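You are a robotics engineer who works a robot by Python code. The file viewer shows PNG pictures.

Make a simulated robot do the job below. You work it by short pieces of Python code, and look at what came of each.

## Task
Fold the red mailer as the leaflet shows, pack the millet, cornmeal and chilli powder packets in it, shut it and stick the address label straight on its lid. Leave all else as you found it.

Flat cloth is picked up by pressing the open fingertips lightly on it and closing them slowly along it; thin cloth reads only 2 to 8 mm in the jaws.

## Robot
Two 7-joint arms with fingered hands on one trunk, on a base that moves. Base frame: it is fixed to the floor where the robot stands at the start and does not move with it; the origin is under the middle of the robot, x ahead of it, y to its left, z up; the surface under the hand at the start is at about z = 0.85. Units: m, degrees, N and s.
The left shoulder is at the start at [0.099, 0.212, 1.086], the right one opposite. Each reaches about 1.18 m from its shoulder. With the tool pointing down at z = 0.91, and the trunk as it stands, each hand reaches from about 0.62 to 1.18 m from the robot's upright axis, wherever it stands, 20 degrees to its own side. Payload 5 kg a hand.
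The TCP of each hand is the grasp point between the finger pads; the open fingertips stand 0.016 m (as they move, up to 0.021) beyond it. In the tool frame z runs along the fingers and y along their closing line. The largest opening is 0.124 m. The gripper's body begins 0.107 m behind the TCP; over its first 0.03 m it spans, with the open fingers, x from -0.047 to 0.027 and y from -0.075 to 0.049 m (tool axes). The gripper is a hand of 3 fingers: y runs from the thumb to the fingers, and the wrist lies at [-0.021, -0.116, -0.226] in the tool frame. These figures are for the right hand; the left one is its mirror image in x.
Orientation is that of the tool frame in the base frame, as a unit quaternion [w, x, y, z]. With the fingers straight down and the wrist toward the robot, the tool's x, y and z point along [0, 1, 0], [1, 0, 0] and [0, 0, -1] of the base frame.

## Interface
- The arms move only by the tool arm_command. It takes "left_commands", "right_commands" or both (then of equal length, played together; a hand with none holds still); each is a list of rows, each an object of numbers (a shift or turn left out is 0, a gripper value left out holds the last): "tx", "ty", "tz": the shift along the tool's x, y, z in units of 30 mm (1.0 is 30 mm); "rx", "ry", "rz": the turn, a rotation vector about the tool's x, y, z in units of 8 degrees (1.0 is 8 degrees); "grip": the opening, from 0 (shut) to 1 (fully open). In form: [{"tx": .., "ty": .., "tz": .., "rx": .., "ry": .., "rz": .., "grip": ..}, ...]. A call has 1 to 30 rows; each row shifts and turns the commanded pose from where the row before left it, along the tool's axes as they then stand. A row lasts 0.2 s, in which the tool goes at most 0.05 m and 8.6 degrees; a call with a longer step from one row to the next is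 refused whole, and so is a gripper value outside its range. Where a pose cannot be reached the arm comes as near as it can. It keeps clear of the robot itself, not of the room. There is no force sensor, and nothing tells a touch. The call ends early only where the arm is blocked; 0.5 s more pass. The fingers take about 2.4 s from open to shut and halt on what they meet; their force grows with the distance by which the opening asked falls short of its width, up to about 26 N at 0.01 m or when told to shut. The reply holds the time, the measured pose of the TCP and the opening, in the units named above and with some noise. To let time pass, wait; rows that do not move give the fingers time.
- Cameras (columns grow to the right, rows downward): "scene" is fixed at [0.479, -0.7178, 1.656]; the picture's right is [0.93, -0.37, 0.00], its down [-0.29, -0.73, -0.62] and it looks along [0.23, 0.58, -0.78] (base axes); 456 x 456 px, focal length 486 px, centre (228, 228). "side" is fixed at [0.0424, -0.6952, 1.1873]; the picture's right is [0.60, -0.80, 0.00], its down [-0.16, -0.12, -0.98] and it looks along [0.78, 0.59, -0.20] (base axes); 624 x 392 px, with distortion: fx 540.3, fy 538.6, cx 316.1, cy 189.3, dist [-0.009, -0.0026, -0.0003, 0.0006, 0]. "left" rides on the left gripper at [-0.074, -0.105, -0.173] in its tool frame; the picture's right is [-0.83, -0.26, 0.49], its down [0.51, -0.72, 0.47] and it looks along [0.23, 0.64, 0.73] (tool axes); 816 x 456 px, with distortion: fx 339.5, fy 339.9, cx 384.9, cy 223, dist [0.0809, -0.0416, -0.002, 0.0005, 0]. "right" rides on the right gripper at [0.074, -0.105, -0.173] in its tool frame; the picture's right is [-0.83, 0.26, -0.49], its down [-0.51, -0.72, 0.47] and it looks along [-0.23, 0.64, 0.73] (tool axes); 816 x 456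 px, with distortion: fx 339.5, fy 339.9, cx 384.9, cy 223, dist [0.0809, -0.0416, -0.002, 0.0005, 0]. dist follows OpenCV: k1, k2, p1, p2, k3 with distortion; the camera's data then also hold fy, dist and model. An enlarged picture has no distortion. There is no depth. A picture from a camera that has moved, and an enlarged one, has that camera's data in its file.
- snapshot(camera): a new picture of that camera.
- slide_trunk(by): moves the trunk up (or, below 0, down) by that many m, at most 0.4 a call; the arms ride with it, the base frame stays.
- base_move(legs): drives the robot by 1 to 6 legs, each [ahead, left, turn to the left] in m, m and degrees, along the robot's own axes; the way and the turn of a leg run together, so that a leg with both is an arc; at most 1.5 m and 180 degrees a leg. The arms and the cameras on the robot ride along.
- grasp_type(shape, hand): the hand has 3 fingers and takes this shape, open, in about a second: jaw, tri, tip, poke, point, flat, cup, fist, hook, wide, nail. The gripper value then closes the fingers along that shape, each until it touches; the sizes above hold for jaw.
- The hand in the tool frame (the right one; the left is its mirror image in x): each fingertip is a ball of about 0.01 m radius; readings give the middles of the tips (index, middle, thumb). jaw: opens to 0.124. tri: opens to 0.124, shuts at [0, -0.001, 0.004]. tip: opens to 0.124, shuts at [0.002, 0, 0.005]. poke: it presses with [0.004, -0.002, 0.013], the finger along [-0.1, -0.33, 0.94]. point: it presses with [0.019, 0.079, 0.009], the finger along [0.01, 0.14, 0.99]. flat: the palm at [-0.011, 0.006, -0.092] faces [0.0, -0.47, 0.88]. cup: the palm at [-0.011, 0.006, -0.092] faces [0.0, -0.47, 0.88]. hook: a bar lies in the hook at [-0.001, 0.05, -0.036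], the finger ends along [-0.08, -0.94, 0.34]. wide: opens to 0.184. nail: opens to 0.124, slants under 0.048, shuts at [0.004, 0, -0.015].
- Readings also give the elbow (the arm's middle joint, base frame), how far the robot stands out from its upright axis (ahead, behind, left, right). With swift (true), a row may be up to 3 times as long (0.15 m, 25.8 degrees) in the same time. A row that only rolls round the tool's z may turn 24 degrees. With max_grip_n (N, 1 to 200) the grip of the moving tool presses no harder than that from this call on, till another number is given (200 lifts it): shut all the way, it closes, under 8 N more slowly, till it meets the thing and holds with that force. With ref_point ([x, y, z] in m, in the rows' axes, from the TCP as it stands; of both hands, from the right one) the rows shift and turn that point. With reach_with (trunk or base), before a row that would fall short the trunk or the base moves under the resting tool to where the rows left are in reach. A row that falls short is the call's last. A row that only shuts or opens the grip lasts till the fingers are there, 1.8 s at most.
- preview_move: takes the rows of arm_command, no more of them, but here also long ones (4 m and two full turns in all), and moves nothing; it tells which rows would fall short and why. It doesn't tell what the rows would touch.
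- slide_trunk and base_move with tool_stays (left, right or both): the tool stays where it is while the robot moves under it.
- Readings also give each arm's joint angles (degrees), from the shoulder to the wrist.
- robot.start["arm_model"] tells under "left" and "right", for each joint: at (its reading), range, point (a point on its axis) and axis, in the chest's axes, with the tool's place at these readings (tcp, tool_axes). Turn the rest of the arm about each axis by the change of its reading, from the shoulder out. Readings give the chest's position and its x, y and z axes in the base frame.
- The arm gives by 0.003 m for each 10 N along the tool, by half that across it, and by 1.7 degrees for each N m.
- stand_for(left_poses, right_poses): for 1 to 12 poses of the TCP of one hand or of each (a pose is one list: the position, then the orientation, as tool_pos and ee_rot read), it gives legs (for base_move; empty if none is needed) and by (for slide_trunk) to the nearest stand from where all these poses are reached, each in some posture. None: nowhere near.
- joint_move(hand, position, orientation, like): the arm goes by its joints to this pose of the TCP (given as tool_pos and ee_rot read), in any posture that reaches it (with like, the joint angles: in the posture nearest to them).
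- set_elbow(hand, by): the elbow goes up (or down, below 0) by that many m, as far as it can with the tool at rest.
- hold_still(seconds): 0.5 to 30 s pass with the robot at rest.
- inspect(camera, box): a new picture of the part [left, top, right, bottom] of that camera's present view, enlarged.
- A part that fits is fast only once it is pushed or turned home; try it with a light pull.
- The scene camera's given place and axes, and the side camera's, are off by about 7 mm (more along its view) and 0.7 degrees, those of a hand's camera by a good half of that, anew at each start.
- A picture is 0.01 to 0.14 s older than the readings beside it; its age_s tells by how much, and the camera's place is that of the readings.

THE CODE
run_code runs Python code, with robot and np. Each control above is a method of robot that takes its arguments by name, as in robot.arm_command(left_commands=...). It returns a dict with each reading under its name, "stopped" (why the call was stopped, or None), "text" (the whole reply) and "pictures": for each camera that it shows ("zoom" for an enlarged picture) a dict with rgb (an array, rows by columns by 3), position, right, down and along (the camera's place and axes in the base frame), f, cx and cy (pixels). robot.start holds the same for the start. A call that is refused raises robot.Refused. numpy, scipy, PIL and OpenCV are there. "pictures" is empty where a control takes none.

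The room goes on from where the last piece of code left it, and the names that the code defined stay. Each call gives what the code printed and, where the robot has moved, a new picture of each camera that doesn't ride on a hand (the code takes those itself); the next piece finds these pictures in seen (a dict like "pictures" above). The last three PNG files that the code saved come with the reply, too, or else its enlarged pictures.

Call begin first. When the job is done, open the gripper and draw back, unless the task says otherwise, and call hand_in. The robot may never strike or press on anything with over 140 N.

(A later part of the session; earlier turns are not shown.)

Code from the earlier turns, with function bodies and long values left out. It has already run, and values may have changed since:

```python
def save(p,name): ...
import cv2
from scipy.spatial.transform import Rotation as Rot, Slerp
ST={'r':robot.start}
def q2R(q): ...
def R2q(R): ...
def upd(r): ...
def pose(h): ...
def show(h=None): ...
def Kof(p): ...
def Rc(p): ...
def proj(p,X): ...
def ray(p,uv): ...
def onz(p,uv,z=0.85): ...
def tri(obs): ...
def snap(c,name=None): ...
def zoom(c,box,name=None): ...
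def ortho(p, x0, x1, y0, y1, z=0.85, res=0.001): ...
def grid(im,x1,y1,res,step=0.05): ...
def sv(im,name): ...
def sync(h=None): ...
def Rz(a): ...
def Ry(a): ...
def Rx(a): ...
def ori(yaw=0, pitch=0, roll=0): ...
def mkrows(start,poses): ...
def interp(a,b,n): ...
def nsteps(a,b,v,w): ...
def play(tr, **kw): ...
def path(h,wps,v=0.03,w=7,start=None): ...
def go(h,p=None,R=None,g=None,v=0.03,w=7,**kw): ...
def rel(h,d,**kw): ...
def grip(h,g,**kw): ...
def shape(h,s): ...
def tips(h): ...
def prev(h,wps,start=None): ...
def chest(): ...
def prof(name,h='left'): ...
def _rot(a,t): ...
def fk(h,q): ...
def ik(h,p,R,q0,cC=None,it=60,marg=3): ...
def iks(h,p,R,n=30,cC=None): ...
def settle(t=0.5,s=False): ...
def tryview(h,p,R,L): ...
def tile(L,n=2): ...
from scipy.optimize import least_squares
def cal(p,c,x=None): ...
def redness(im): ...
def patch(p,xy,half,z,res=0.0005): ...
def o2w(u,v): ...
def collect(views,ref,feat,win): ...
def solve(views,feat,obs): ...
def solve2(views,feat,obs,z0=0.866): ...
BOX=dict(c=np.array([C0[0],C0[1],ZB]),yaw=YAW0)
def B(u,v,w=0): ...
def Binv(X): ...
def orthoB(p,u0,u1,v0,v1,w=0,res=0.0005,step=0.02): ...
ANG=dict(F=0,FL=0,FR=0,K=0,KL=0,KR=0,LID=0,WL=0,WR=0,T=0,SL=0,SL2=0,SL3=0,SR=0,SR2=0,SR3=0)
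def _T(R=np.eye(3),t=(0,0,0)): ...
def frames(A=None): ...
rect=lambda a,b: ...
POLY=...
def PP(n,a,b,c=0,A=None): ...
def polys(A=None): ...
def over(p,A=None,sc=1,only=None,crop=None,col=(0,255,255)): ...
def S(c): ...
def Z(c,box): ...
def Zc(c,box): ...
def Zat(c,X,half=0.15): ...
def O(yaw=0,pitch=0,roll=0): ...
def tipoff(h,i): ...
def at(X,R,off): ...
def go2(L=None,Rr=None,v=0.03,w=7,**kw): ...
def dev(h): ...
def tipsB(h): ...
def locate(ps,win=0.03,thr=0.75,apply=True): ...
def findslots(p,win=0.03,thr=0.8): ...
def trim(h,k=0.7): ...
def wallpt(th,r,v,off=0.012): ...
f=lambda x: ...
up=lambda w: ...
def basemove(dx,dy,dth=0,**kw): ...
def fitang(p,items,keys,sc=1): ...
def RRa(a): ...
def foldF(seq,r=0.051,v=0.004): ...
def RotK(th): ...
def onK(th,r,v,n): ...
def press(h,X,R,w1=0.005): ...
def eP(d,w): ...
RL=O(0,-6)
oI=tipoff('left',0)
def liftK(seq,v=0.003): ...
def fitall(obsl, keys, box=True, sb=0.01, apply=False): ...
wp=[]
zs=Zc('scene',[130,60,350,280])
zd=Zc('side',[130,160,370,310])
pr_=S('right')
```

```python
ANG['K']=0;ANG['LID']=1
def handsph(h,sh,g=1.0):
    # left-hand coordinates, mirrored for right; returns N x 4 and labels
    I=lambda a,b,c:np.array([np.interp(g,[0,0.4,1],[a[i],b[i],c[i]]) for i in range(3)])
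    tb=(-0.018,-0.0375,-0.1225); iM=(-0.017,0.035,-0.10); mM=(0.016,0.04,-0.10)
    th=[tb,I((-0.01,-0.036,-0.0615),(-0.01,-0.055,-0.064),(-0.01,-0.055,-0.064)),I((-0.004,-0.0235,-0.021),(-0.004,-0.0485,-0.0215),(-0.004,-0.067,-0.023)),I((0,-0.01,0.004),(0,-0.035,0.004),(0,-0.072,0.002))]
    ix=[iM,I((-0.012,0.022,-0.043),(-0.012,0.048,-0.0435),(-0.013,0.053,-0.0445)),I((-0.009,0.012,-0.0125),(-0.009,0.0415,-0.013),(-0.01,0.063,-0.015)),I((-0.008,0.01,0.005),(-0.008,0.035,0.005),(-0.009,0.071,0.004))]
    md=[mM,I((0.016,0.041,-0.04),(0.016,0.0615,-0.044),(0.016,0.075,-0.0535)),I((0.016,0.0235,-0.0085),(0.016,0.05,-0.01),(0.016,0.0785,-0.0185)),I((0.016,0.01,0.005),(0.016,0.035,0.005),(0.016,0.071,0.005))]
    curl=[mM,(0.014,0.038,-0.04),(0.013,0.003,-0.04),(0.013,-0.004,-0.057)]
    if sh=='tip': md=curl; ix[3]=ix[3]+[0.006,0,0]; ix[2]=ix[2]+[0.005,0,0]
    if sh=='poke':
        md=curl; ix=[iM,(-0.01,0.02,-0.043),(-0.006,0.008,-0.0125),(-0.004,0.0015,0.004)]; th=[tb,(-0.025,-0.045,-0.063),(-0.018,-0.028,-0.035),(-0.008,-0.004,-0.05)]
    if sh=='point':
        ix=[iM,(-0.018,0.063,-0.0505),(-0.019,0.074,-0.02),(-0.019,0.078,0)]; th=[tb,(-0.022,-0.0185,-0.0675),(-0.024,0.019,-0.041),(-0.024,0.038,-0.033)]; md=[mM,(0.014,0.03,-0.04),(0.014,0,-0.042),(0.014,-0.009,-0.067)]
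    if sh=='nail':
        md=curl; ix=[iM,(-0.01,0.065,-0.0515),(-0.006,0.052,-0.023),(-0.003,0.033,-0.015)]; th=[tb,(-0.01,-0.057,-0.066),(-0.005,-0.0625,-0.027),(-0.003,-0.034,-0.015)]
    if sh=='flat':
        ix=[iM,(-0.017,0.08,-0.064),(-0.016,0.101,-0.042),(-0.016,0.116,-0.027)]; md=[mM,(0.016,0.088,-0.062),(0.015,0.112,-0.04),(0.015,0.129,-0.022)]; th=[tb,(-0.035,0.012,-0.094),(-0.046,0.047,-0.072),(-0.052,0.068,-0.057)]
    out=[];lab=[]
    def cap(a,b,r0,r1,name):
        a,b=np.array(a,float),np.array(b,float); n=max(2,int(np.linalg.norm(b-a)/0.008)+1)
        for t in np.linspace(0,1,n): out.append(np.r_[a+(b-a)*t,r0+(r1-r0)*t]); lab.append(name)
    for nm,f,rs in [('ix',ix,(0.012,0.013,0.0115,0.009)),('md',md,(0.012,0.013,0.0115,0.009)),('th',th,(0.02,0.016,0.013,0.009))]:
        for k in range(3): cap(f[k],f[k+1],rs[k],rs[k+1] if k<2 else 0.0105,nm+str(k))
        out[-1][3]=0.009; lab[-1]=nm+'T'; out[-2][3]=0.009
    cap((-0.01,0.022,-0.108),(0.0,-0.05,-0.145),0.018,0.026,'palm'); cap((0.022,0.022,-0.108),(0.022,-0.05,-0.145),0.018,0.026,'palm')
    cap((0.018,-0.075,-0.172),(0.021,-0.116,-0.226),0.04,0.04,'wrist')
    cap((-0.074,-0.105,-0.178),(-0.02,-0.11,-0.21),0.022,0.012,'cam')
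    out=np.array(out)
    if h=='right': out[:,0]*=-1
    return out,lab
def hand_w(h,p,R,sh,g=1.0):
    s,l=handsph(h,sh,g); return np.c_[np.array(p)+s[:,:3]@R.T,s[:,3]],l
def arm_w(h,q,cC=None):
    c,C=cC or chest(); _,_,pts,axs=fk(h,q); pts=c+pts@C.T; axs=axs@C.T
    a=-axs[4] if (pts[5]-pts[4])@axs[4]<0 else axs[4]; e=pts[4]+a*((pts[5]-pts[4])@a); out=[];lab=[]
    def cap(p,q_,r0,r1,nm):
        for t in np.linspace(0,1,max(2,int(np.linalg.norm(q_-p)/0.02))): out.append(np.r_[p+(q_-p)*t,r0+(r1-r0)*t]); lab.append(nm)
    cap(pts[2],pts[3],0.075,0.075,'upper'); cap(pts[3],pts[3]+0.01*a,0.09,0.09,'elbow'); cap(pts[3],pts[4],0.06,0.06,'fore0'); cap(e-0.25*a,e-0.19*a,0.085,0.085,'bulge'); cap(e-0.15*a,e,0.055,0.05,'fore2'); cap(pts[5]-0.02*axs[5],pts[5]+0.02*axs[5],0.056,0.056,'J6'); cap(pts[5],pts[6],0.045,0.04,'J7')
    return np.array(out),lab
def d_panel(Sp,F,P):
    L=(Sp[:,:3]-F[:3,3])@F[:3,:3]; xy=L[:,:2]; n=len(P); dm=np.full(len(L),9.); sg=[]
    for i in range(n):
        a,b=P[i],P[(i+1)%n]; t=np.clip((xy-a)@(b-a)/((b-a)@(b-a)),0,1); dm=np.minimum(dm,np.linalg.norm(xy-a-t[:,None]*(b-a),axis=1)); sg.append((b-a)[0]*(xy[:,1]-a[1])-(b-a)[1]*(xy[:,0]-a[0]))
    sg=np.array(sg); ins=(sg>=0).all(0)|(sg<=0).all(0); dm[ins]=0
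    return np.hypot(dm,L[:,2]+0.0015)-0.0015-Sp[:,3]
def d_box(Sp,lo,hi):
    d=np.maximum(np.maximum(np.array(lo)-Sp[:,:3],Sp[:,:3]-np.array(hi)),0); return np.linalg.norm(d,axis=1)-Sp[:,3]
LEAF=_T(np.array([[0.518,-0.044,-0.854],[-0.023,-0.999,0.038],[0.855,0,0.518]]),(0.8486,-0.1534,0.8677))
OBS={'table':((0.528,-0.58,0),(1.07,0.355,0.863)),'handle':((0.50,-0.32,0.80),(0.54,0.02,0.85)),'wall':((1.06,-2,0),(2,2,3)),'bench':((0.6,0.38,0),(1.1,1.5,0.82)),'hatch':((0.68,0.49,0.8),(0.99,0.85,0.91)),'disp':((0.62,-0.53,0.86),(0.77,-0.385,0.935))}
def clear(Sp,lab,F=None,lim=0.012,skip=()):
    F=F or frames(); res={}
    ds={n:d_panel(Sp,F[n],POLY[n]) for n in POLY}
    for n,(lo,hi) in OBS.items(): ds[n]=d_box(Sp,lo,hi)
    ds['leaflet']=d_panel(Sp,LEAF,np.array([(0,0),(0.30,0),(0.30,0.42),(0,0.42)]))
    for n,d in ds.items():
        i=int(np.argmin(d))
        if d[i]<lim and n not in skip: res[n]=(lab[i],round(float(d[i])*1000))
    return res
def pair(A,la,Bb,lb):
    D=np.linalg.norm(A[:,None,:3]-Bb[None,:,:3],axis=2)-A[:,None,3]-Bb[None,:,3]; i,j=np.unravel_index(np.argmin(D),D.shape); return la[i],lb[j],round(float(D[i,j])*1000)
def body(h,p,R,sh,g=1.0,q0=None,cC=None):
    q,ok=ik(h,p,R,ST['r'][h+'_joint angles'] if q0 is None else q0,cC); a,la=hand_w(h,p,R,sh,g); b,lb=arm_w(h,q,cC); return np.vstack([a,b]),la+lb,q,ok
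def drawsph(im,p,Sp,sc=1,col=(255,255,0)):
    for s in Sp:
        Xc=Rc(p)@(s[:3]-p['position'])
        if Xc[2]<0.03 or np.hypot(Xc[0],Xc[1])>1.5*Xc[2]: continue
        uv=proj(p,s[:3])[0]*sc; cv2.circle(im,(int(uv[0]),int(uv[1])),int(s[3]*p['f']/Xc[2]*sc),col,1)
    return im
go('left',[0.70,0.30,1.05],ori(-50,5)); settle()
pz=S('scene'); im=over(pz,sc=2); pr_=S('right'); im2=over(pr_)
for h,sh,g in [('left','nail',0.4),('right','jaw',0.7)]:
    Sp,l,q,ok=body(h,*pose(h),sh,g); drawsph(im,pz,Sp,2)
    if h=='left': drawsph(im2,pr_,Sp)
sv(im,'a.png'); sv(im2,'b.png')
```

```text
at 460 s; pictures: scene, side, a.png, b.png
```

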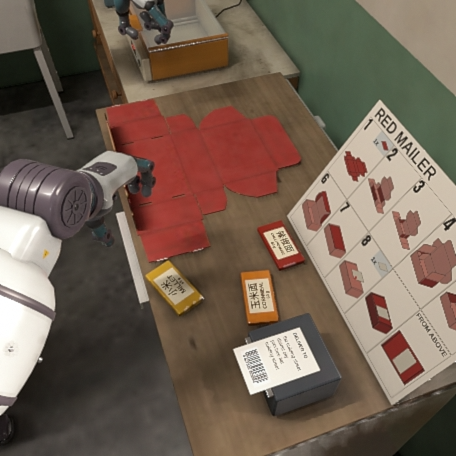

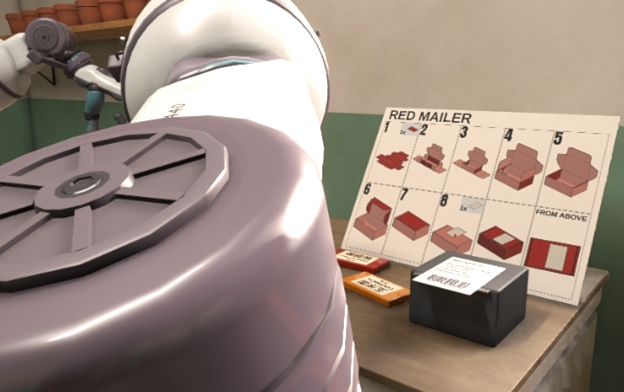

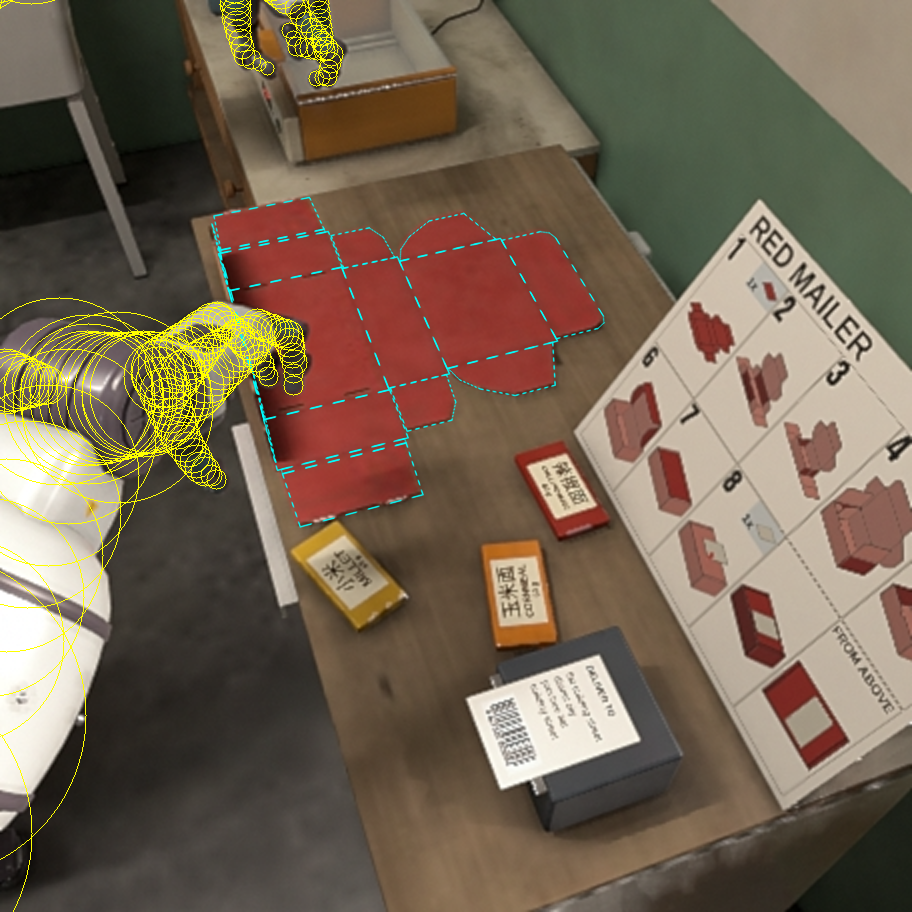

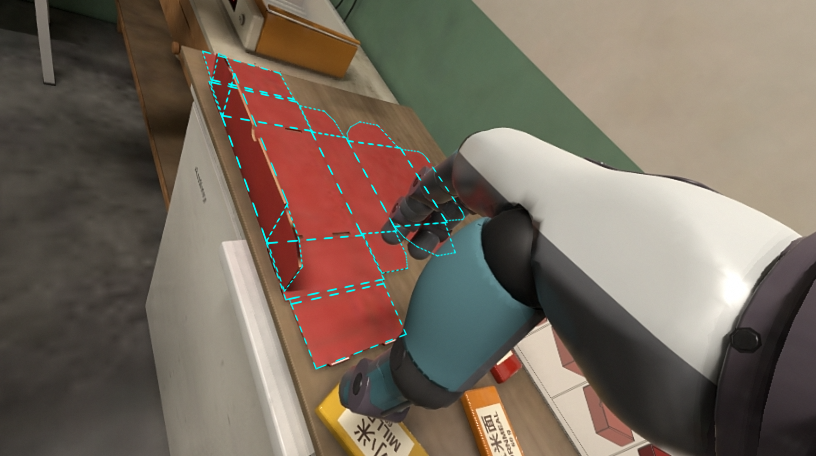

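```python
c_old=chest()
r=upd(robot.slide_trunk(by=0.10)); settle(1.0,True); print(c_old,chest()); show()
def tiltT(al):
    Rr=RotK(-al); c=B(0.0695,0,0); return _T(Rr,c-Rr@c)
def tiltF(al): 
    T=tiltT(al); return {n:T@f for n,f in frames(dict(K=al,LID=0)).items()}
def axes(y,z):
    z=np.array(z,float);z/=np.linalg.norm(z);y=np.array(y,float);y=y-z*(y@z);y/=np.linalg.norm(y); return Rz(BOX['yaw'])@np.array([np.cross(y,z),y,z]).T
def lifter(al,sl=45,v=-0.065,hh=0.05):
    R=axes((1,0,0),(0,np.cos(np.radians(sl)),-np.sin(np.radians(sl)))); X=B(-0.071,v,hh); T=tiltT(al)
    return T[:3,:3]@at(X,R,(0,0,0.004))+T[:3,3],T[:3,:3]@R
for lam in [20,30,38]:
    RH=RotK(-lam)@O(-90,0); pH=at(B(0.097,0.035,0.009),RH,(0,0,0.004))
    SL_,ll,ql,okl=body('left',pH,RH,'tip',0.6); print('lam',lam,okl,ql.round(0))
    q=None
    for al in [0,30,60,75,90]:
        SR_,lr,q,ok=body('right',*lifter(al),'jaw',0.02,q); F=tiltF(al)
        print('  ',al,ok,q.round(0),'L',clear(SL_,ll,F,0.02,('K','table')),'R',clear(SR_,lr,F,0.015,('F',)),pair(SL_,ll,SR_,lr))
```

```text
(array([-0.0146,  0.0958,  1.0973]), array([[ 0.807 , -0.0025,  0.5905],
       [ 0.0019,  1.    ,  0.0015],
       [-0.5905, -0.0001,  0.807 ]])) (array([-0.0321,  0.0966,  1.1912]), array([[ 0.8551, -0.0024,  0.5185],
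       [ 0.0021,  1.    ,  0.0012],
       [-0.5185,  0.    ,  0.8551]]))
left p [0.7004 0.3004 1.1477] y [ 0.64 -0.76  0.09] z [ 0.06 -0.07 -1.  ] open 0.0476 nail J [100.9, 40.8, -34.5, 94.3, 80.4, -89.7, -7.8] elb [0.3455, 0.6043, 1.0781]
right p [ 0.5182 -0.1584  1.1278] y [0.7  0.7  0.18] z [ 0.12  0.13 -0.98] open 0.0856 jaw J [90.8, 71.1, -33.5, 124.5, 93.5, -70.8, 5.5] elb [0.153, -0.5621, 1.1191]
t 462.8 base [-0.0965, 0.0979, 0.1] trunk [-0.375, 0.188]
lam 20 True [ 98.  14. -50.  53.  93. -99. -52.]
   0 True [ 67.  56. -44. 130.  46. -53.  84.] L {'floor': ('ixT', 17), 'KL': ('thT', 14)} R {} ('ix0', 'md0', 135)
   30 True [ 86.  48. -47. 113.  81. -75.  82.] L {'floor': ('ixT', 17), 'FL': ('bulge', 5), 'KL': ('thT', 14), 'SL3': ('bulge', 18)} R {} ('ix0', 'md1', 108)
   60 True [ 98.  36. -50.  83. 101. -95.  83.] L {'floor': ('ixT', 18), 'FL': ('bulge', -20), 'KL': ('thT', 14), 'SL': ('bulge', -8), 'SL2': ('bulge', -9), 'SL3': ('bulge', -26)} R {} ('ix0', 'ix1', 69)
   75 True [ 102.   29.  -53.   64.  107. -105.   82.] L {'floor': ('ixT', 18), 'F': ('th0', 9), 'FL': ('bulge', -16), 'KL': ('thT', 14), 'SL': ('bulge', -21), 'SL2': ('bulge', -22), 'SL3': ('bulge', -34)} R {} ('ix0', 'ixT', 49)
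   90 True [ 111.   21.  -70.   38.  122. -112.   76.] L {'floor': ('ixT', 16), 'F': ('palm', -22), 'FL': ('bulge', -4), 'KL': ('thT', 14), 'SL': ('bulge', -11), 'SL2': ('bulge', -12), 'SL3': ('bulge', -23)} R {} ('ix0', 'ixT', 40)
lam 30 True [ 102.    9.  -51.   39.   96. -105.  -54.]
   0 True [ 67.  56. -44. 130.  46. -53.  84.] L {'floor': ('ixT', 17), 'KL': ('thT', 14)} R {} ('ix1', 'md0', 141)
   30 True [ 86.  48. -47. 113.  81. -75.  82.] L {'floor': ('ixT', 18), 'FL': ('bulge', -4), 'KL': ('thT', 14)} R {} ('ix0', 'md0', 115)
   60 True [ 98.  36. -50.  83. 101. -95.  83.] L {'floor': ('ixT', 18), 'F': ('bulge', 19), 'FL': ('bulge', -38), 'KL': ('thT', 14), 'SL': ('bulge', -16), 'SL2': ('bulge', -16), 'SL3': ('bulge', -27)} R {} ('ix0', 'ix1', 80)
   75 True [ 102.   29.  -53.   64.  107. -105.   82.] L {'floor': ('ixT', 18), 'FL': ('bulge', -34), 'KL': ('thT', 14), 'SL': ('bulge', -31), 'SL2': ('bulge', -30), 'SL3': ('bulge', -38)} R {} ('ix0', 'ixT', 59)
   90 True [ 111.   21.  -70.   38.  122. -112.   76.] L {'floor': ('ixT', 16), 'F': ('th0', -7), 'FL': ('bulge', -29), 'KL': ('thT', 14), 'SL': ('bulge', -34), 'SL2': ('bulge', -34), 'SL3': ('bulge', -38)} R {} ('ix0', 'ixT', 42)
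lam 38 True [ 107.    2.  -53.   20.   98. -111.  -59.]
   0 True [ 67.  56. -44. 130.  46. -53.  84.] L {'floor': ('ixT', 17), 'KL': ('thT', 14)} R {} ('ixT', 'md1', 143)
   30 True [ 86.  48. -47. 113.  81. -75.  82.] L {'floor': ('ixT', 18), 'FL': ('bulge', -6), 'KL': ('thT', 14)} R {} ('ix0', 'md0', 120)
   60 True [ 98.  36. -50.  83. 101. -95.  83.] L {'floor': ('ixT', 18), 'F': ('bulge', -2), 'FL': ('bulge', -44), 'KL': ('thT', 14), 'SL': ('bulge', -18), 'SL2': ('bulge', -16), 'SL3': ('bulge', -16)} R {} ('ix0', 'ix1', 89)
   75 True [ 102.   29.  -53.   64.  107. -105.   82.] L {'floor': ('bulge', 10), 'F': ('bulge', 1), 'FL': ('bulge', -47), 'KL': ('thT', 14), 'SL': ('bulge', -35), 'SL2': ('bulge', -32), 'SL3': ('bulge', -32)} R {} ('ix0', 'ix1', 68)
   90 True [ 111.   21.  -70.   38.  122. -112.   76.] L {'floor': ('bulge', 2), 'F': ('bulge', 4), 'FL': ('bulge', -41), 'KL': ('thT', 14), 'SL': ('bulge', -42), 'SL2': ('bulge', -38), 'SL3': ('bulge', -38)} R {} ('ix0', 'ixT', 48)
at 463 s; pictures: scene, side
```

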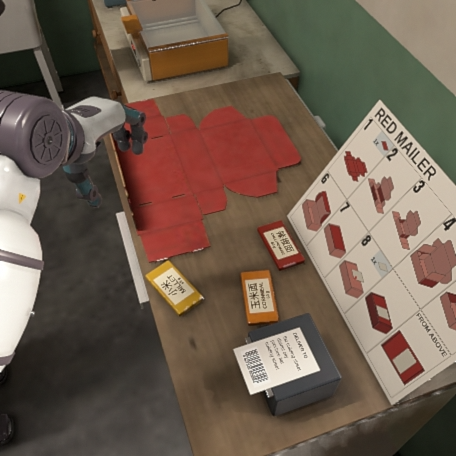

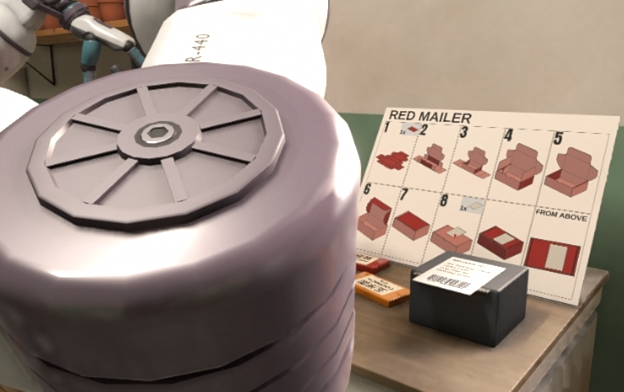

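```python
def ik_elbow(h,p,R,q,dz,cC=None):
    c,C=cC or chest(); q,ok=ik(h,p,R,q,cC)
    if not ok: return q,False
    z0=(c+C@fk(h,q)[2][3])[2]
    for k in range(60):
        p1,R1,pts,axs=fk(h,q); z=(c+C@pts[3])[2]
        if abs(z-z0-dz)<0.005: break
        J=np.vstack([np.cross(axs,p1-pts).T,axs.T]); n=np.linalg.svd(J)[2][-1]
        dzq=np.r_[(np.cross(axs[:3],pts[3]-pts[:3])@C.T)[:,2],0,0,0,0]@n
        if abs(dzq)<1e-3: break
        q2,ok=ik(h,p,R,q+np.degrees(n)*np.clip((z0+dz-z)/dzq,-0.08,0.08),cC)
        if not ok or np.abs(q2-q).max()<0.05: break
        q=q2
    return q,True
Fs=[tiltF(a) for a in (30,50,65,80)]
LR=[];q=None
for a in (30,50,65,80):
    SR_,lr,q,ok=body('right',*lifter(a),'jaw',0.02,q); LR.append((SR_,lr))
res=[]
for sh,g in [('tip',0.6),('poke',0)]:
  for yaw in [-100,-80,-60]:
    for pit in ([0] if sh=='tip' else [-15,0,15]):
      for lam in [15,25,33]:
        RH=RotK(-lam)@O(yaw,pit); 
        if sh=='tip' and yaw!=-80: continue
        if sh=='tip': RH=RotK(-lam)@O(-90,0)
        pH=at(B(0.1,0.035 if sh=='tip' else 0.0,0.009),RH,(0,0,0.004))
        for dz in [0.1,0.2]:
            q,ok=ik_elbow('left',pH,RH,ST['r']['left_joint angles'],dz)
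            if not ok: continue
            a,la=hand_w('left',pH,RH,sh,g); b,lb=arm_w('left',q); Sp=np.vstack([a,b]); l=la+lb
            m=[]
            for F,(SR_,lr) in zip(Fs,LR):
                cc=clear(Sp,l,F,0.05,('K','table','floor','KL','KR','LID','WL','WR','T')); m.append(min([(v[1],k,v[0]) for k,v in cc.items()]+[(pair(Sp,l,SR_,lr)[2],'R','')]))
            res.append((min(m),sh,yaw,pit,lam,dz,q.round(0),m[2]))
res.sort(key=lambda a:-a[0][0])
for a in res[:12]: print(a)
for a in res:
    if a[1]=='tip': print(a)
```

```text
((24, 'F', 'th0'), 'poke', -60, -15, 33, 0.1, array([ 122.,    5., -112.,   37.,  135.,  -89.,  -32.]), (24, 'FL', 'bulge'))
((24, 'F', 'th0'), 'poke', -60, -15, 33, 0.2, array([ 129.,    0., -138.,   37.,  161.,  -84.,  -39.]), (47, 'F', 'bulge'))
((20, 'F', 'bulge'), 'poke', -80, -15, 33, 0.1, array([ 123.,   -3., -134.,   25.,  161.,  -95.,  -59.]), (20, 'F', 'bulge'))
((20, 'F', 'bulge'), 'poke', -80, -15, 33, 0.2, array([ 123.,   -3., -134.,   25.,  161.,  -95.,  -59.]), (20, 'F', 'bulge'))
((20, 'F', 'th0'), 'poke', -80, 0, 33, 0.2, array([ 124.,    9., -123.,   41.,  161.,  -82.,  -57.]), (25, 'FL', 'bulge'))
((16, 'F', 'th0'), 'poke', -100, 0, 25, 0.2, array([ 123.,    6., -123.,   36.,  164.,  -89.,  -78.]), (18, 'FL', 'bulge'))
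((15, 'FL', 'cam'), 'poke', -80, 15, 33, 0.2, array([ 121.,   19., -112.,   51.,  161.,  -72.,  -57.]), (20, 'FL', 'cam'))
((14, 'FL', 'bulge'), 'tip', -80, 0, 33, 0.2, array([ 122.,    7., -124.,   32.,  164.,  -93.,  -68.]), (14, 'FL', 'bulge'))
((10, 'F', 'th0'), 'poke', -60, 0, 33, 0.1, array([114.,  18., -87.,  54., 117., -79., -22.]), (13, 'FL', 'bulge'))
((10, 'F', 'th0'), 'poke', -60, 0, 33, 0.2, array([ 128.,   14., -121.,   54.,  150.,  -68.,  -33.]), (45, 'F', 'th0'))
((9, 'F', 'th0'), 'tip', -80, 0, 25, 0.1, array([116.,  16., -94.,  46., 134., -87., -60.]), (19, 'FL', 'bulge'))
((9, 'F', 'th0'), 'tip', -80, 0, 25, 0.2, array([ 126.,   13., -123.,   46.,  161.,  -81.,  -70.]), (31, 'SL', 'thT'))
((14, 'FL', 'bulge'), 'tip', -80, 0, 33, 0.2, array([ 122.,    7., -124.,   32.,  164.,  -93.,  -68.]), (14, 'FL', 'bulge'))
((9, 'F', 'th0'), 'tip', -80, 0, 25, 0.1, array([116.,  16., -94.,  46., 134., -87., -60.]), (19, 'FL', 'bulge'))
((9, 'F', 'th0'), 'tip', -80, 0, 25, 0.2, array([ 126.,   13., -123.,   46.,  161.,  -81.,  -70.]), (31, 'SL', 'thT'))
((9, 'FL', 'bulge'), 'tip', -80, 0, 33, 0.1, array([ 120.,    8., -116.,   32.,  157.,  -94.,  -66.]), (9, 'FL', 'bulge'))
((-7, 'F', 'th0'), 'tip', -80, 0, 15, 0.1, array([112.,  22., -83.,  58., 120., -80., -57.]), (26, 'F', 'th0'))
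((-7, 'F', 'th0'), 'tip', -80, 0, 15, 0.2, array([ 127.,   20., -116.,   58.,  150.,  -69.,  -68.]), (26, 'F', 'th0'))
at 463 s; pictures: none, as the robot has not moved
```

```python
TIPO={'point':np.array([-0.019,0.078,0]),'flat':np.array([0.015,0.129,-0.022]),'poke':np.array([-0.004,0.0015,0.004])}
def toff(h,sh): return TIPO[sh]*([1,1,1] if h=='left' else [-1,1,1])
def mind(Sp,l,F,skip=(),tipok=()):
    m=[]
    tipmask=np.array([x in ('ixT','ix2','mdT','md2','thT','th2') for x in l])
    cc=clear(Sp[~tipmask],[x for x,t in zip(l,tipmask) if not t],F,0.05,skip); m+=[(v[1],k,v[0]) for k,v in cc.items()]
    cc=clear(Sp[tipmask],[x for x,t in zip(l,tipmask) if t],F,0.05,tuple(skip)+tuple(tipok)); m+=[(v[1],k,v[0]) for k,v in cc.items()]
    return min(m) if m else (50,'','')
for th in [44,55]:
  F=frames(dict(K=th,LID=0)); res=[]
  for sh in ['point','flat']:
    for yaw in [-90,-105,-120,-135]:
      for pit in ([25,35,45,55] if sh=='point' else [0,10,20,30]):
        for rl in [-25,0,25]:
            R=O(yaw,pit); ax=R@np.array([0,0.5,0.87]) ; R=Rot.from_rotvec(ax/np.linalg.norm(ax)*np.radians(rl)).as_matrix()@R
            p=at(onK(th,0.085,0.085,-0.012),R,toff('left',sh)); Sp,l,q,ok=body('left',p,R,sh)
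            if ok: res.append((mind(Sp,l,F,(),('K','LID','WL','KL')),sh,yaw,pit,rl,q.round(0)))
  res.sort(key=lambda a:-a[0][0]); print(th)
  for a in res[:6]: print(a)
```

```text
44
((-9, 'WL', 'md1'), 'flat', -90, 0, -25, array([ 90.,  34., -42.,  77.,  89., -91., -37.]))
((-11, 'WL', 'md1'), 'flat', -90, 0, 0, array([ 95.,  30., -43.,  65.,  90., -94., -67.]))
((-11, 'WL', 'md1'), 'flat', -90, 10, -25, array([ 86.,  34., -38.,  74.,  95., -88., -41.]))
((-12, 'WL', 'ix1'), 'point', -90, 25, -25, array([ 88.,  26., -34.,  58., 103., -86., -51.]))
((-12, 'WL', 'md0'), 'point', -90, 25, 25, array([  95.,   20.,  -35.,   45.,  102.,  -94., -104.]))
((-12, 'WL', 'ix1'), 'point', -90, 35, 25, array([  93.,   19.,  -31.,   40.,  108.,  -95., -109.]))
55
((-2, 'WL', 'md1'), 'flat', -105, 30, 0, array([  99.,   17.,  -38.,   24.,  105., -107., -101.]))
((-2, 'WL', 'md1'), 'flat', -120, 20, -25, array([ 109.,   14.,  -64.,   15.,  115., -112.,  -90.]))
((-6, 'WL', 'md0'), 'flat', -105, 20, 0, array([  99.,   20.,  -40.,   36.,  101., -105.,  -95.]))
((-6, 'hatch', 'bulge'), 'flat', -105, 30, -25, array([  90.,   25.,  -35.,   47.,  109., -101.,  -65.]))
((-9, 'WL', 'ix0'), 'point', -105, 35, -25, array([  98.,   16.,  -36.,   29.,  109., -104.,  -71.]))
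((-9, 'KL', 'ix1'), 'flat', -90, 30, 25, array([  91.,   23.,  -33.,   44.,  106.,  -95., -110.]))
at 463 s; pictures: none, as the robot has not moved
```

```python
def kpinch(th,sl,r=0.092,v=0.082,mis=0):
    Rk=RotK(th); R=RotK(th+mis)@axes((0,0,-1),(-np.sin(np.radians(sl)),-np.cos(np.radians(sl)),0))
    return at(onK(th,r,v,-0.0015),R,(0,0,0.004)),R
q=None
for th,sl,g in [(44,0,0.3),(44,10,0.3),(44,20,0.3),(60,15,0),(75,20,0),(90,30,0),(110,35,0),(120,40,0),(131,40,0),(131,50,0)]:
    F=frames(dict(K=th,LID=0)); Sp,l,q,ok=body('left',*kpinch(th,sl),'tip',g,q)
    RH=O(86,1); SH,lh,qh,okh=body('right',B(-0.035,-0.03,0.013),RH,'jaw',0.6)
    print(th,sl,ok,q.round(0),clear(Sp,l,F,0.02,('LID',)),'| holder',clear(SH,lh,F,0.015,('floor','table')),pair(Sp,l,SH,lh))
```

```text
44 0 True [ 71.  29. -26.  84.  87. -64.  81.] {'K': ('md1', 10), 'KL': ('md1', 1), 'WL': ('md1', -7), 'table': ('md0', 14)} | holder {'F': ('th0', 6), 'FR': ('th0', 13)} ('thT', 'md0', 120)
44 10 True [ 76.  29. -29.  80.  87. -71.  76.] {'K': ('md1', 15), 'KL': ('md1', 9), 'WL': ('md1', -10)} | holder {'F': ('th0', 6), 'FR': ('th0', 13)} ('thT', 'md0', 120)
44 20 True [ 82.  28. -33.  75.  87. -78.  70.] {'KL': ('md1', 17), 'WL': ('md1', -10)} | holder {'F': ('th0', 6), 'FR': ('th0', 13)} ('thT', 'md0', 120)
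60 15 True [ 73.  31. -28.  87.  85. -65.  65.] {'K': ('thT', 13), 'KL': ('md1', 13), 'WL': ('md1', -10)} | holder {'F': ('th0', 6), 'FR': ('th0', 13)} ('thT', 'md0', 112)
75 20 True [ 70.  33. -26.  94.  82. -59.  55.] {'K': ('thT', 13), 'KL': ('md1', 17), 'WL': ('md1', -10)} | holder {'F': ('th0', 6), 'FR': ('th0', 13)} ('thT', 'md0', 93)
90 30 True [ 67.  36. -27. 103.  74. -53.  48.] {'K': ('thT', 13), 'WL': ('md2', -10)} | holder {'F': ('th0', 6), 'FR': ('th0', 13)} ('thT', 'md0', 73)
110 35 True [ 58.  39. -25. 112.  66. -39.  38.] {'K': ('thT', 13), 'WL': ('md1', -10)} | holder {'F': ('th0', 6), 'FR': ('th0', 13), 'LID': ('wrist', -13), 'T': ('wrist', -11), 'WR': ('wrist', -14)} ('thT', 'md0', 47)
120 40 True [ 53.  39. -24. 116.  57. -33.  35.] {'K': ('thT', 13), 'WL': ('md1', -10)} | holder {'F': ('th0', 6), 'FR': ('th0', 13), 'LID': ('palm', -26), 'T': ('wrist', -21), 'WR': ('wrist', -26)} ('thT', 'md0', 37)
131 40 True [ 49.  41. -25. 117.  59. -19.  25.] {'F': ('th0', 16), 'K': ('thT', 13), 'FL': ('th0', 11), 'WL': ('md2', -10)} | holder {'F': ('th0', 6), 'FR': ('th0', 13), 'LID': ('palm', -21), 'T': ('palm', -3), 'WR': ('palm', -3)} ('thT', 'md0', 29)
131 50 True [ 46.  33. -19. 121.  40. -32.  30.] {'F': ('th0', 12), 'K': ('thT', 13), 'FL': ('th0', 11), 'WL': ('md2', -10)} | holder {'F': ('th0', 6), 'FR': ('th0', 13), 'LID': ('palm', -21), 'T': ('palm', -3), 'WR': ('palm', -3)} ('thT', 'md0', 29)
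at 463 s; pictures: none, as the robot has not moved
```

```python
q=None
for th,sl,g in [(44,20,0.3),(44,35,0.3),(90,35,0),(131,35,0)]:
    F=frames(dict(K=th,LID=0)); Sp,l,q,ok=body('left',*kpinch(th,sl),'jaw',g,q); print(th,sl,ok,q.round(0),clear(Sp,l,F,0.02,('LID',)))
shape('left','tip'); grip('left',0.6); grip('right',0.35)
RH=RotK(-25)@O(-90,0); pH=at(B(0.1,0.035,0.009),RH,(0,0,0.004))
pG,RG=lifter(0)
print(prev('left',[(pH+up(0.10),RH),(pH,RH)])[:200]); print(prev('right',[(pG-0.07*RG[:,2]+up(0.03),RG),(pG,RG)]+[lifter(a) for a in (25,50,75)])[:300])
go('left',pH+up(0.10),RH); go('right',pG-0.07*RG[:,2]+up(0.03),RG); 
upd(robot.set_elbow(hand='left',by=0.2)); settle(0.8); trim('left'); trim('right'); show()
pl_,pr_=S('left'),S('right'); locate([pl_,pr_],0.008)
sv(tile([over(pl_),over(pr_)]),'a.png')
```

```text
44 20 True [ 81.  27. -31.  75.  86. -79.  70.] {'K': ('mdT', 19), 'WL': ('palm', 12), 'table': ('md0', 13)}
44 35 True [ 90.  25. -38.  68.  84. -88.  62.] {'K': ('mdT', 19), 'WL': ('palm', -3), 'table': ('md1', 19)}
90 35 True [ 70.  37. -29. 103.  70. -56.  50.] {'K': ('mdT', 2), 'KL': ('mdT', 10), 'WL': ('palm', -3)}
131 35 True [ 53.  47. -33. 114.  76. -10.  15.] {'F': ('th0', 20), 'K': ('mdT', 2), 'FL': ('th0', 11), 'KL': ('mdT', 10), 'WL': ('palm', -3)}
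every row is in reach
left fingertips at the last pose, as now bent (base frame): [[0.72, 0.072, 0.876], [0.761, 0.12, 0.927], [0.727, 0.167, 0.877]]
every row is in reach
right fingertips at the last pose, as now bent (base frame): [[0.715, 0.024, 0.987], [0.698, 0.009, 0.982], [0.694, 0.019, 1.046]]
  dev left [-3.2 -0.4  2.4] mm 0.4 deg
left p [0.7242 0.1189 0.9806] y [-0.07 -1.   -0.  ] z [-0.42  0.03 -0.9 ] open 0.0739 tip J [133.1, 13.9, -123.4, 48.2, 163.2, -84.6, -65.9] elb [0.4482, 0.3945, 1.2635]
right p [ 0.545  -0.024   0.9989] y [ 1.   -0.07 -0.  ] z [ 0.04  0.7  -0.71] open 0.0431 jaw J [71.8, 62.7, -39.0, 131.8, 59.2, -54.6, 80.6] elb [0.1651, -0.528, 1.0215]
t 476.3 base [-0.0965, 0.0979, 0.1] trunk [-0.375, 0.188]
[(0, [-0.0025, -0.0005], 0.98), (2, [-0.002, -0.002], 0.85), (0, [-0.0035, -0.0005], 0.92)]
shift [-0.0025 -0.0011  0.2805] res 0.0011
{'c': array([0.622 , 0.0895, 0.8659]), 'yaw': np.float64(-3.444493610043126)}
at 476 s; pictures: scene, side, a.png
```

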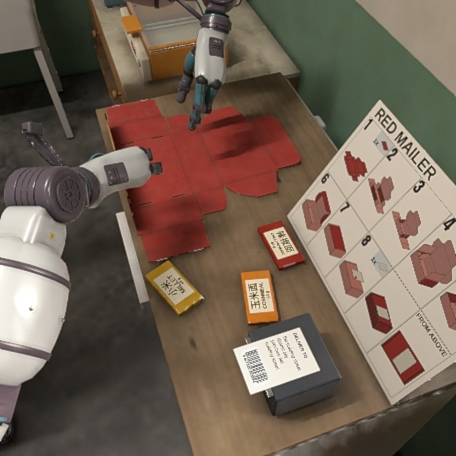

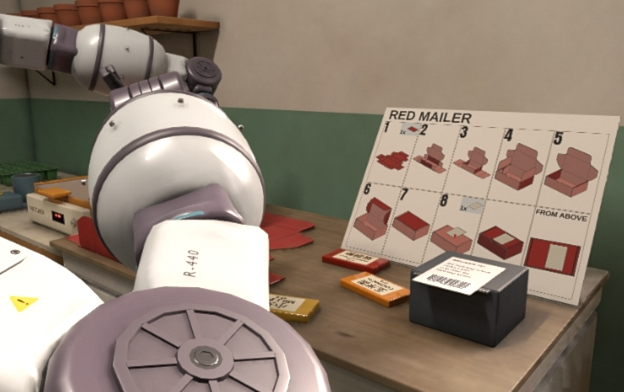

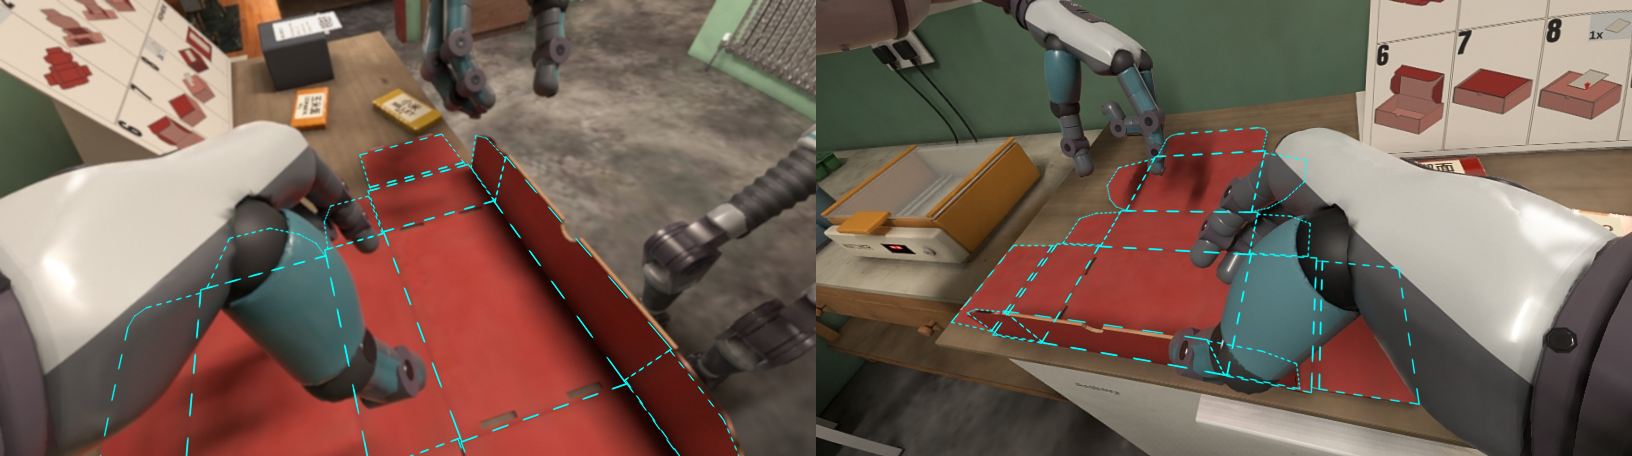

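```python
RH=RotK(-25)@O(-90,0); pH=at(B(0.098,0.035,0.009),RH,(0,0,0.004))
go('left',pH+up(0.008),RH,v=0.015); go('left',pH-up(0.006),v=0.003); settle(); print(tipsB('left'),dev('left'),ST['r']['left_joint angles'])
pG,RG=lifter(0)
play({'right':path('right',[(pG-0.05*RG[:,2],RG),(pG,RG)],v=0.012)}); settle()
grip('right',0.0,max_grip_n=20); settle(); print(tipsB('right'),dev('right'),ST['r']['right_opening'])
def now(h,sh,g): return body(h,*pose(h),sh,g)[:2]
for a in (45,60,75): print(a,clear(*now('left','tip',0.6),tiltF(a),0.03,('K','table','floor','KL','LID','WL')))
play({'right':path('right',[lifter(a) for a in (3,6,10,15,20,25,30)],v=0.005,w=3)}); settle(); print(tipsB('right'),dev('right'),dev('left'),ST['r']['right_opening'])
def overF(p,F,sc=1):
    global frames
    f0=frames; frames=lambda A=None:F
    try: return over(p,sc=sc)
    finally: frames=f0
sv(overF(Zc('scene',[60,40,340,300]),tiltF(30),2),'a.png'); sv(tile([overF(S('left'),tiltF(30)),overF(S('right'),tiltF(30))]),'b.png')
```

```text
dev left [ 0.3 -1.1  8.4] mm 0.3 deg
[[ 0.0978 -0.0135  0.0113]
 [ 0.1356  0.0376  0.061 ]
 [ 0.0977  0.082   0.0129]] [-0.  -1.   8.4] [119.2, 16.5, -102.9, 47.2, 141.3, -83.9, -61.9]
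[[-0.0664 -0.0572  0.0569]
 [-0.0638 -0.0747  0.0385]
 [-0.083  -0.0647  0.0516]] [-0.7  1.   0.5] 0.0005
45 {}
60 {}
75 {'F': ('th0', 18)}
  dev right [ 2.3  0.5 -1.5] mm 0.2 deg
[[-0.0174 -0.0573  0.115 ]
 [-0.0241 -0.0734  0.0997]
 [-0.0344 -0.065   0.1187]] [ 2.1  0.6 -1.4] [-0.6 -1.8  9.2] 0.0004
at 491 s; pictures: scene, side, a.png, b.png
```

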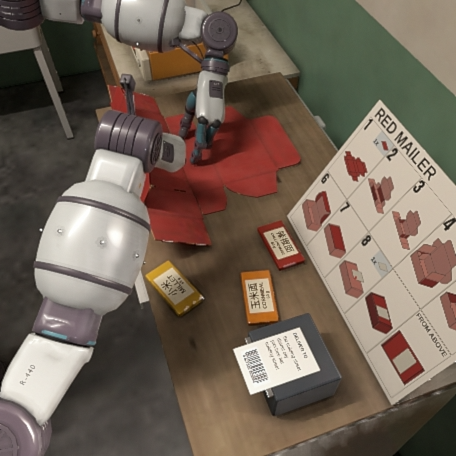

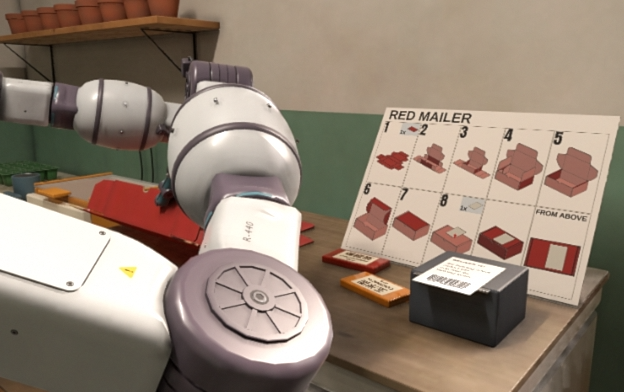

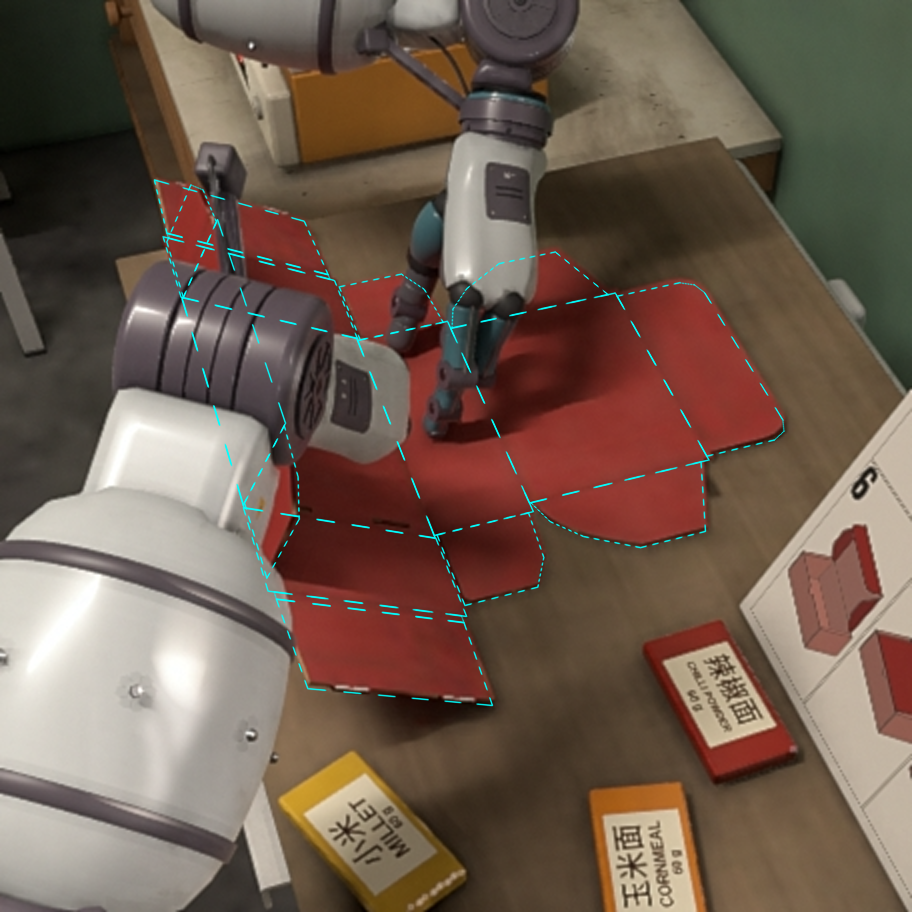

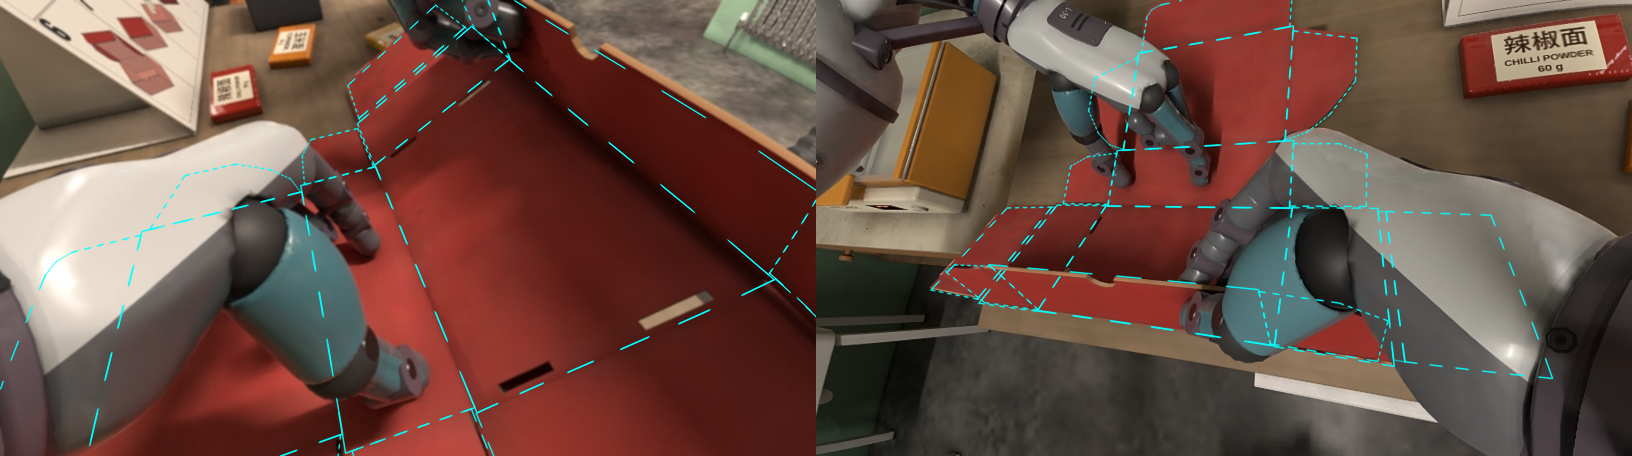

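```python
print(prev('right',[lifter(a) for a in (45,60,70,82)])[:300])
play({'right':path('right',[lifter(a) for a in range(35,61,5)],v=0.006,w=3)}); settle(); print(dev('right'),dev('left'))
im1=overF(S('left'),tiltF(60))
ok=play({'right':path('right',[lifter(a) for a in (65,70,75,80)],v=0.005,w=2.5)}); settle(); print(dev('right'),dev('left')); show()
sv(overF(Zc('scene',[100,40,380,300]),tiltF(80),2),'a.png'); sv(tile([im1,overF(S('left'),tiltF(80)),overF(S('right'),tiltF(80))]),'b.png')
```

```text
every row is in reach
right fingertips at the last pose, as now bent (base frame): [[0.725, 0.025, 1.006], [0.708, 0.01, 1.003], [0.717, 0.018, 1.023]]
[ 0.7  0.2 -1.2] [-0.6 -1.8  9.1]
[ 0.2 -0.1 -2.3] [-0.6 -1.9  9. ]
left p [0.723  0.1165 0.8816] y [-0.06 -1.   -0.  ] z [-0.42  0.03 -0.91] open 0.074 tip J [119.1, 16.6, -102.7, 47.1, 141.5, -83.9, -62.0] elb [0.4539, 0.4094, 1.1538]
right p [0.7151 0.0158 1.0112] y [ 0.18 -0.01 -0.98] z [-0.65  0.75 -0.13] open 0.0 jaw J [103.1, 25.8, -52.8, 56.6, 107.6, -109.0, 80.9] elb [0.4136, -0.3012, 1.0602]
t 498.9 base [-0.0965, 0.0979, 0.1] trunk [-0.375, 0.188]
at 499 s; pictures: scene, side, a.png, b.png
```

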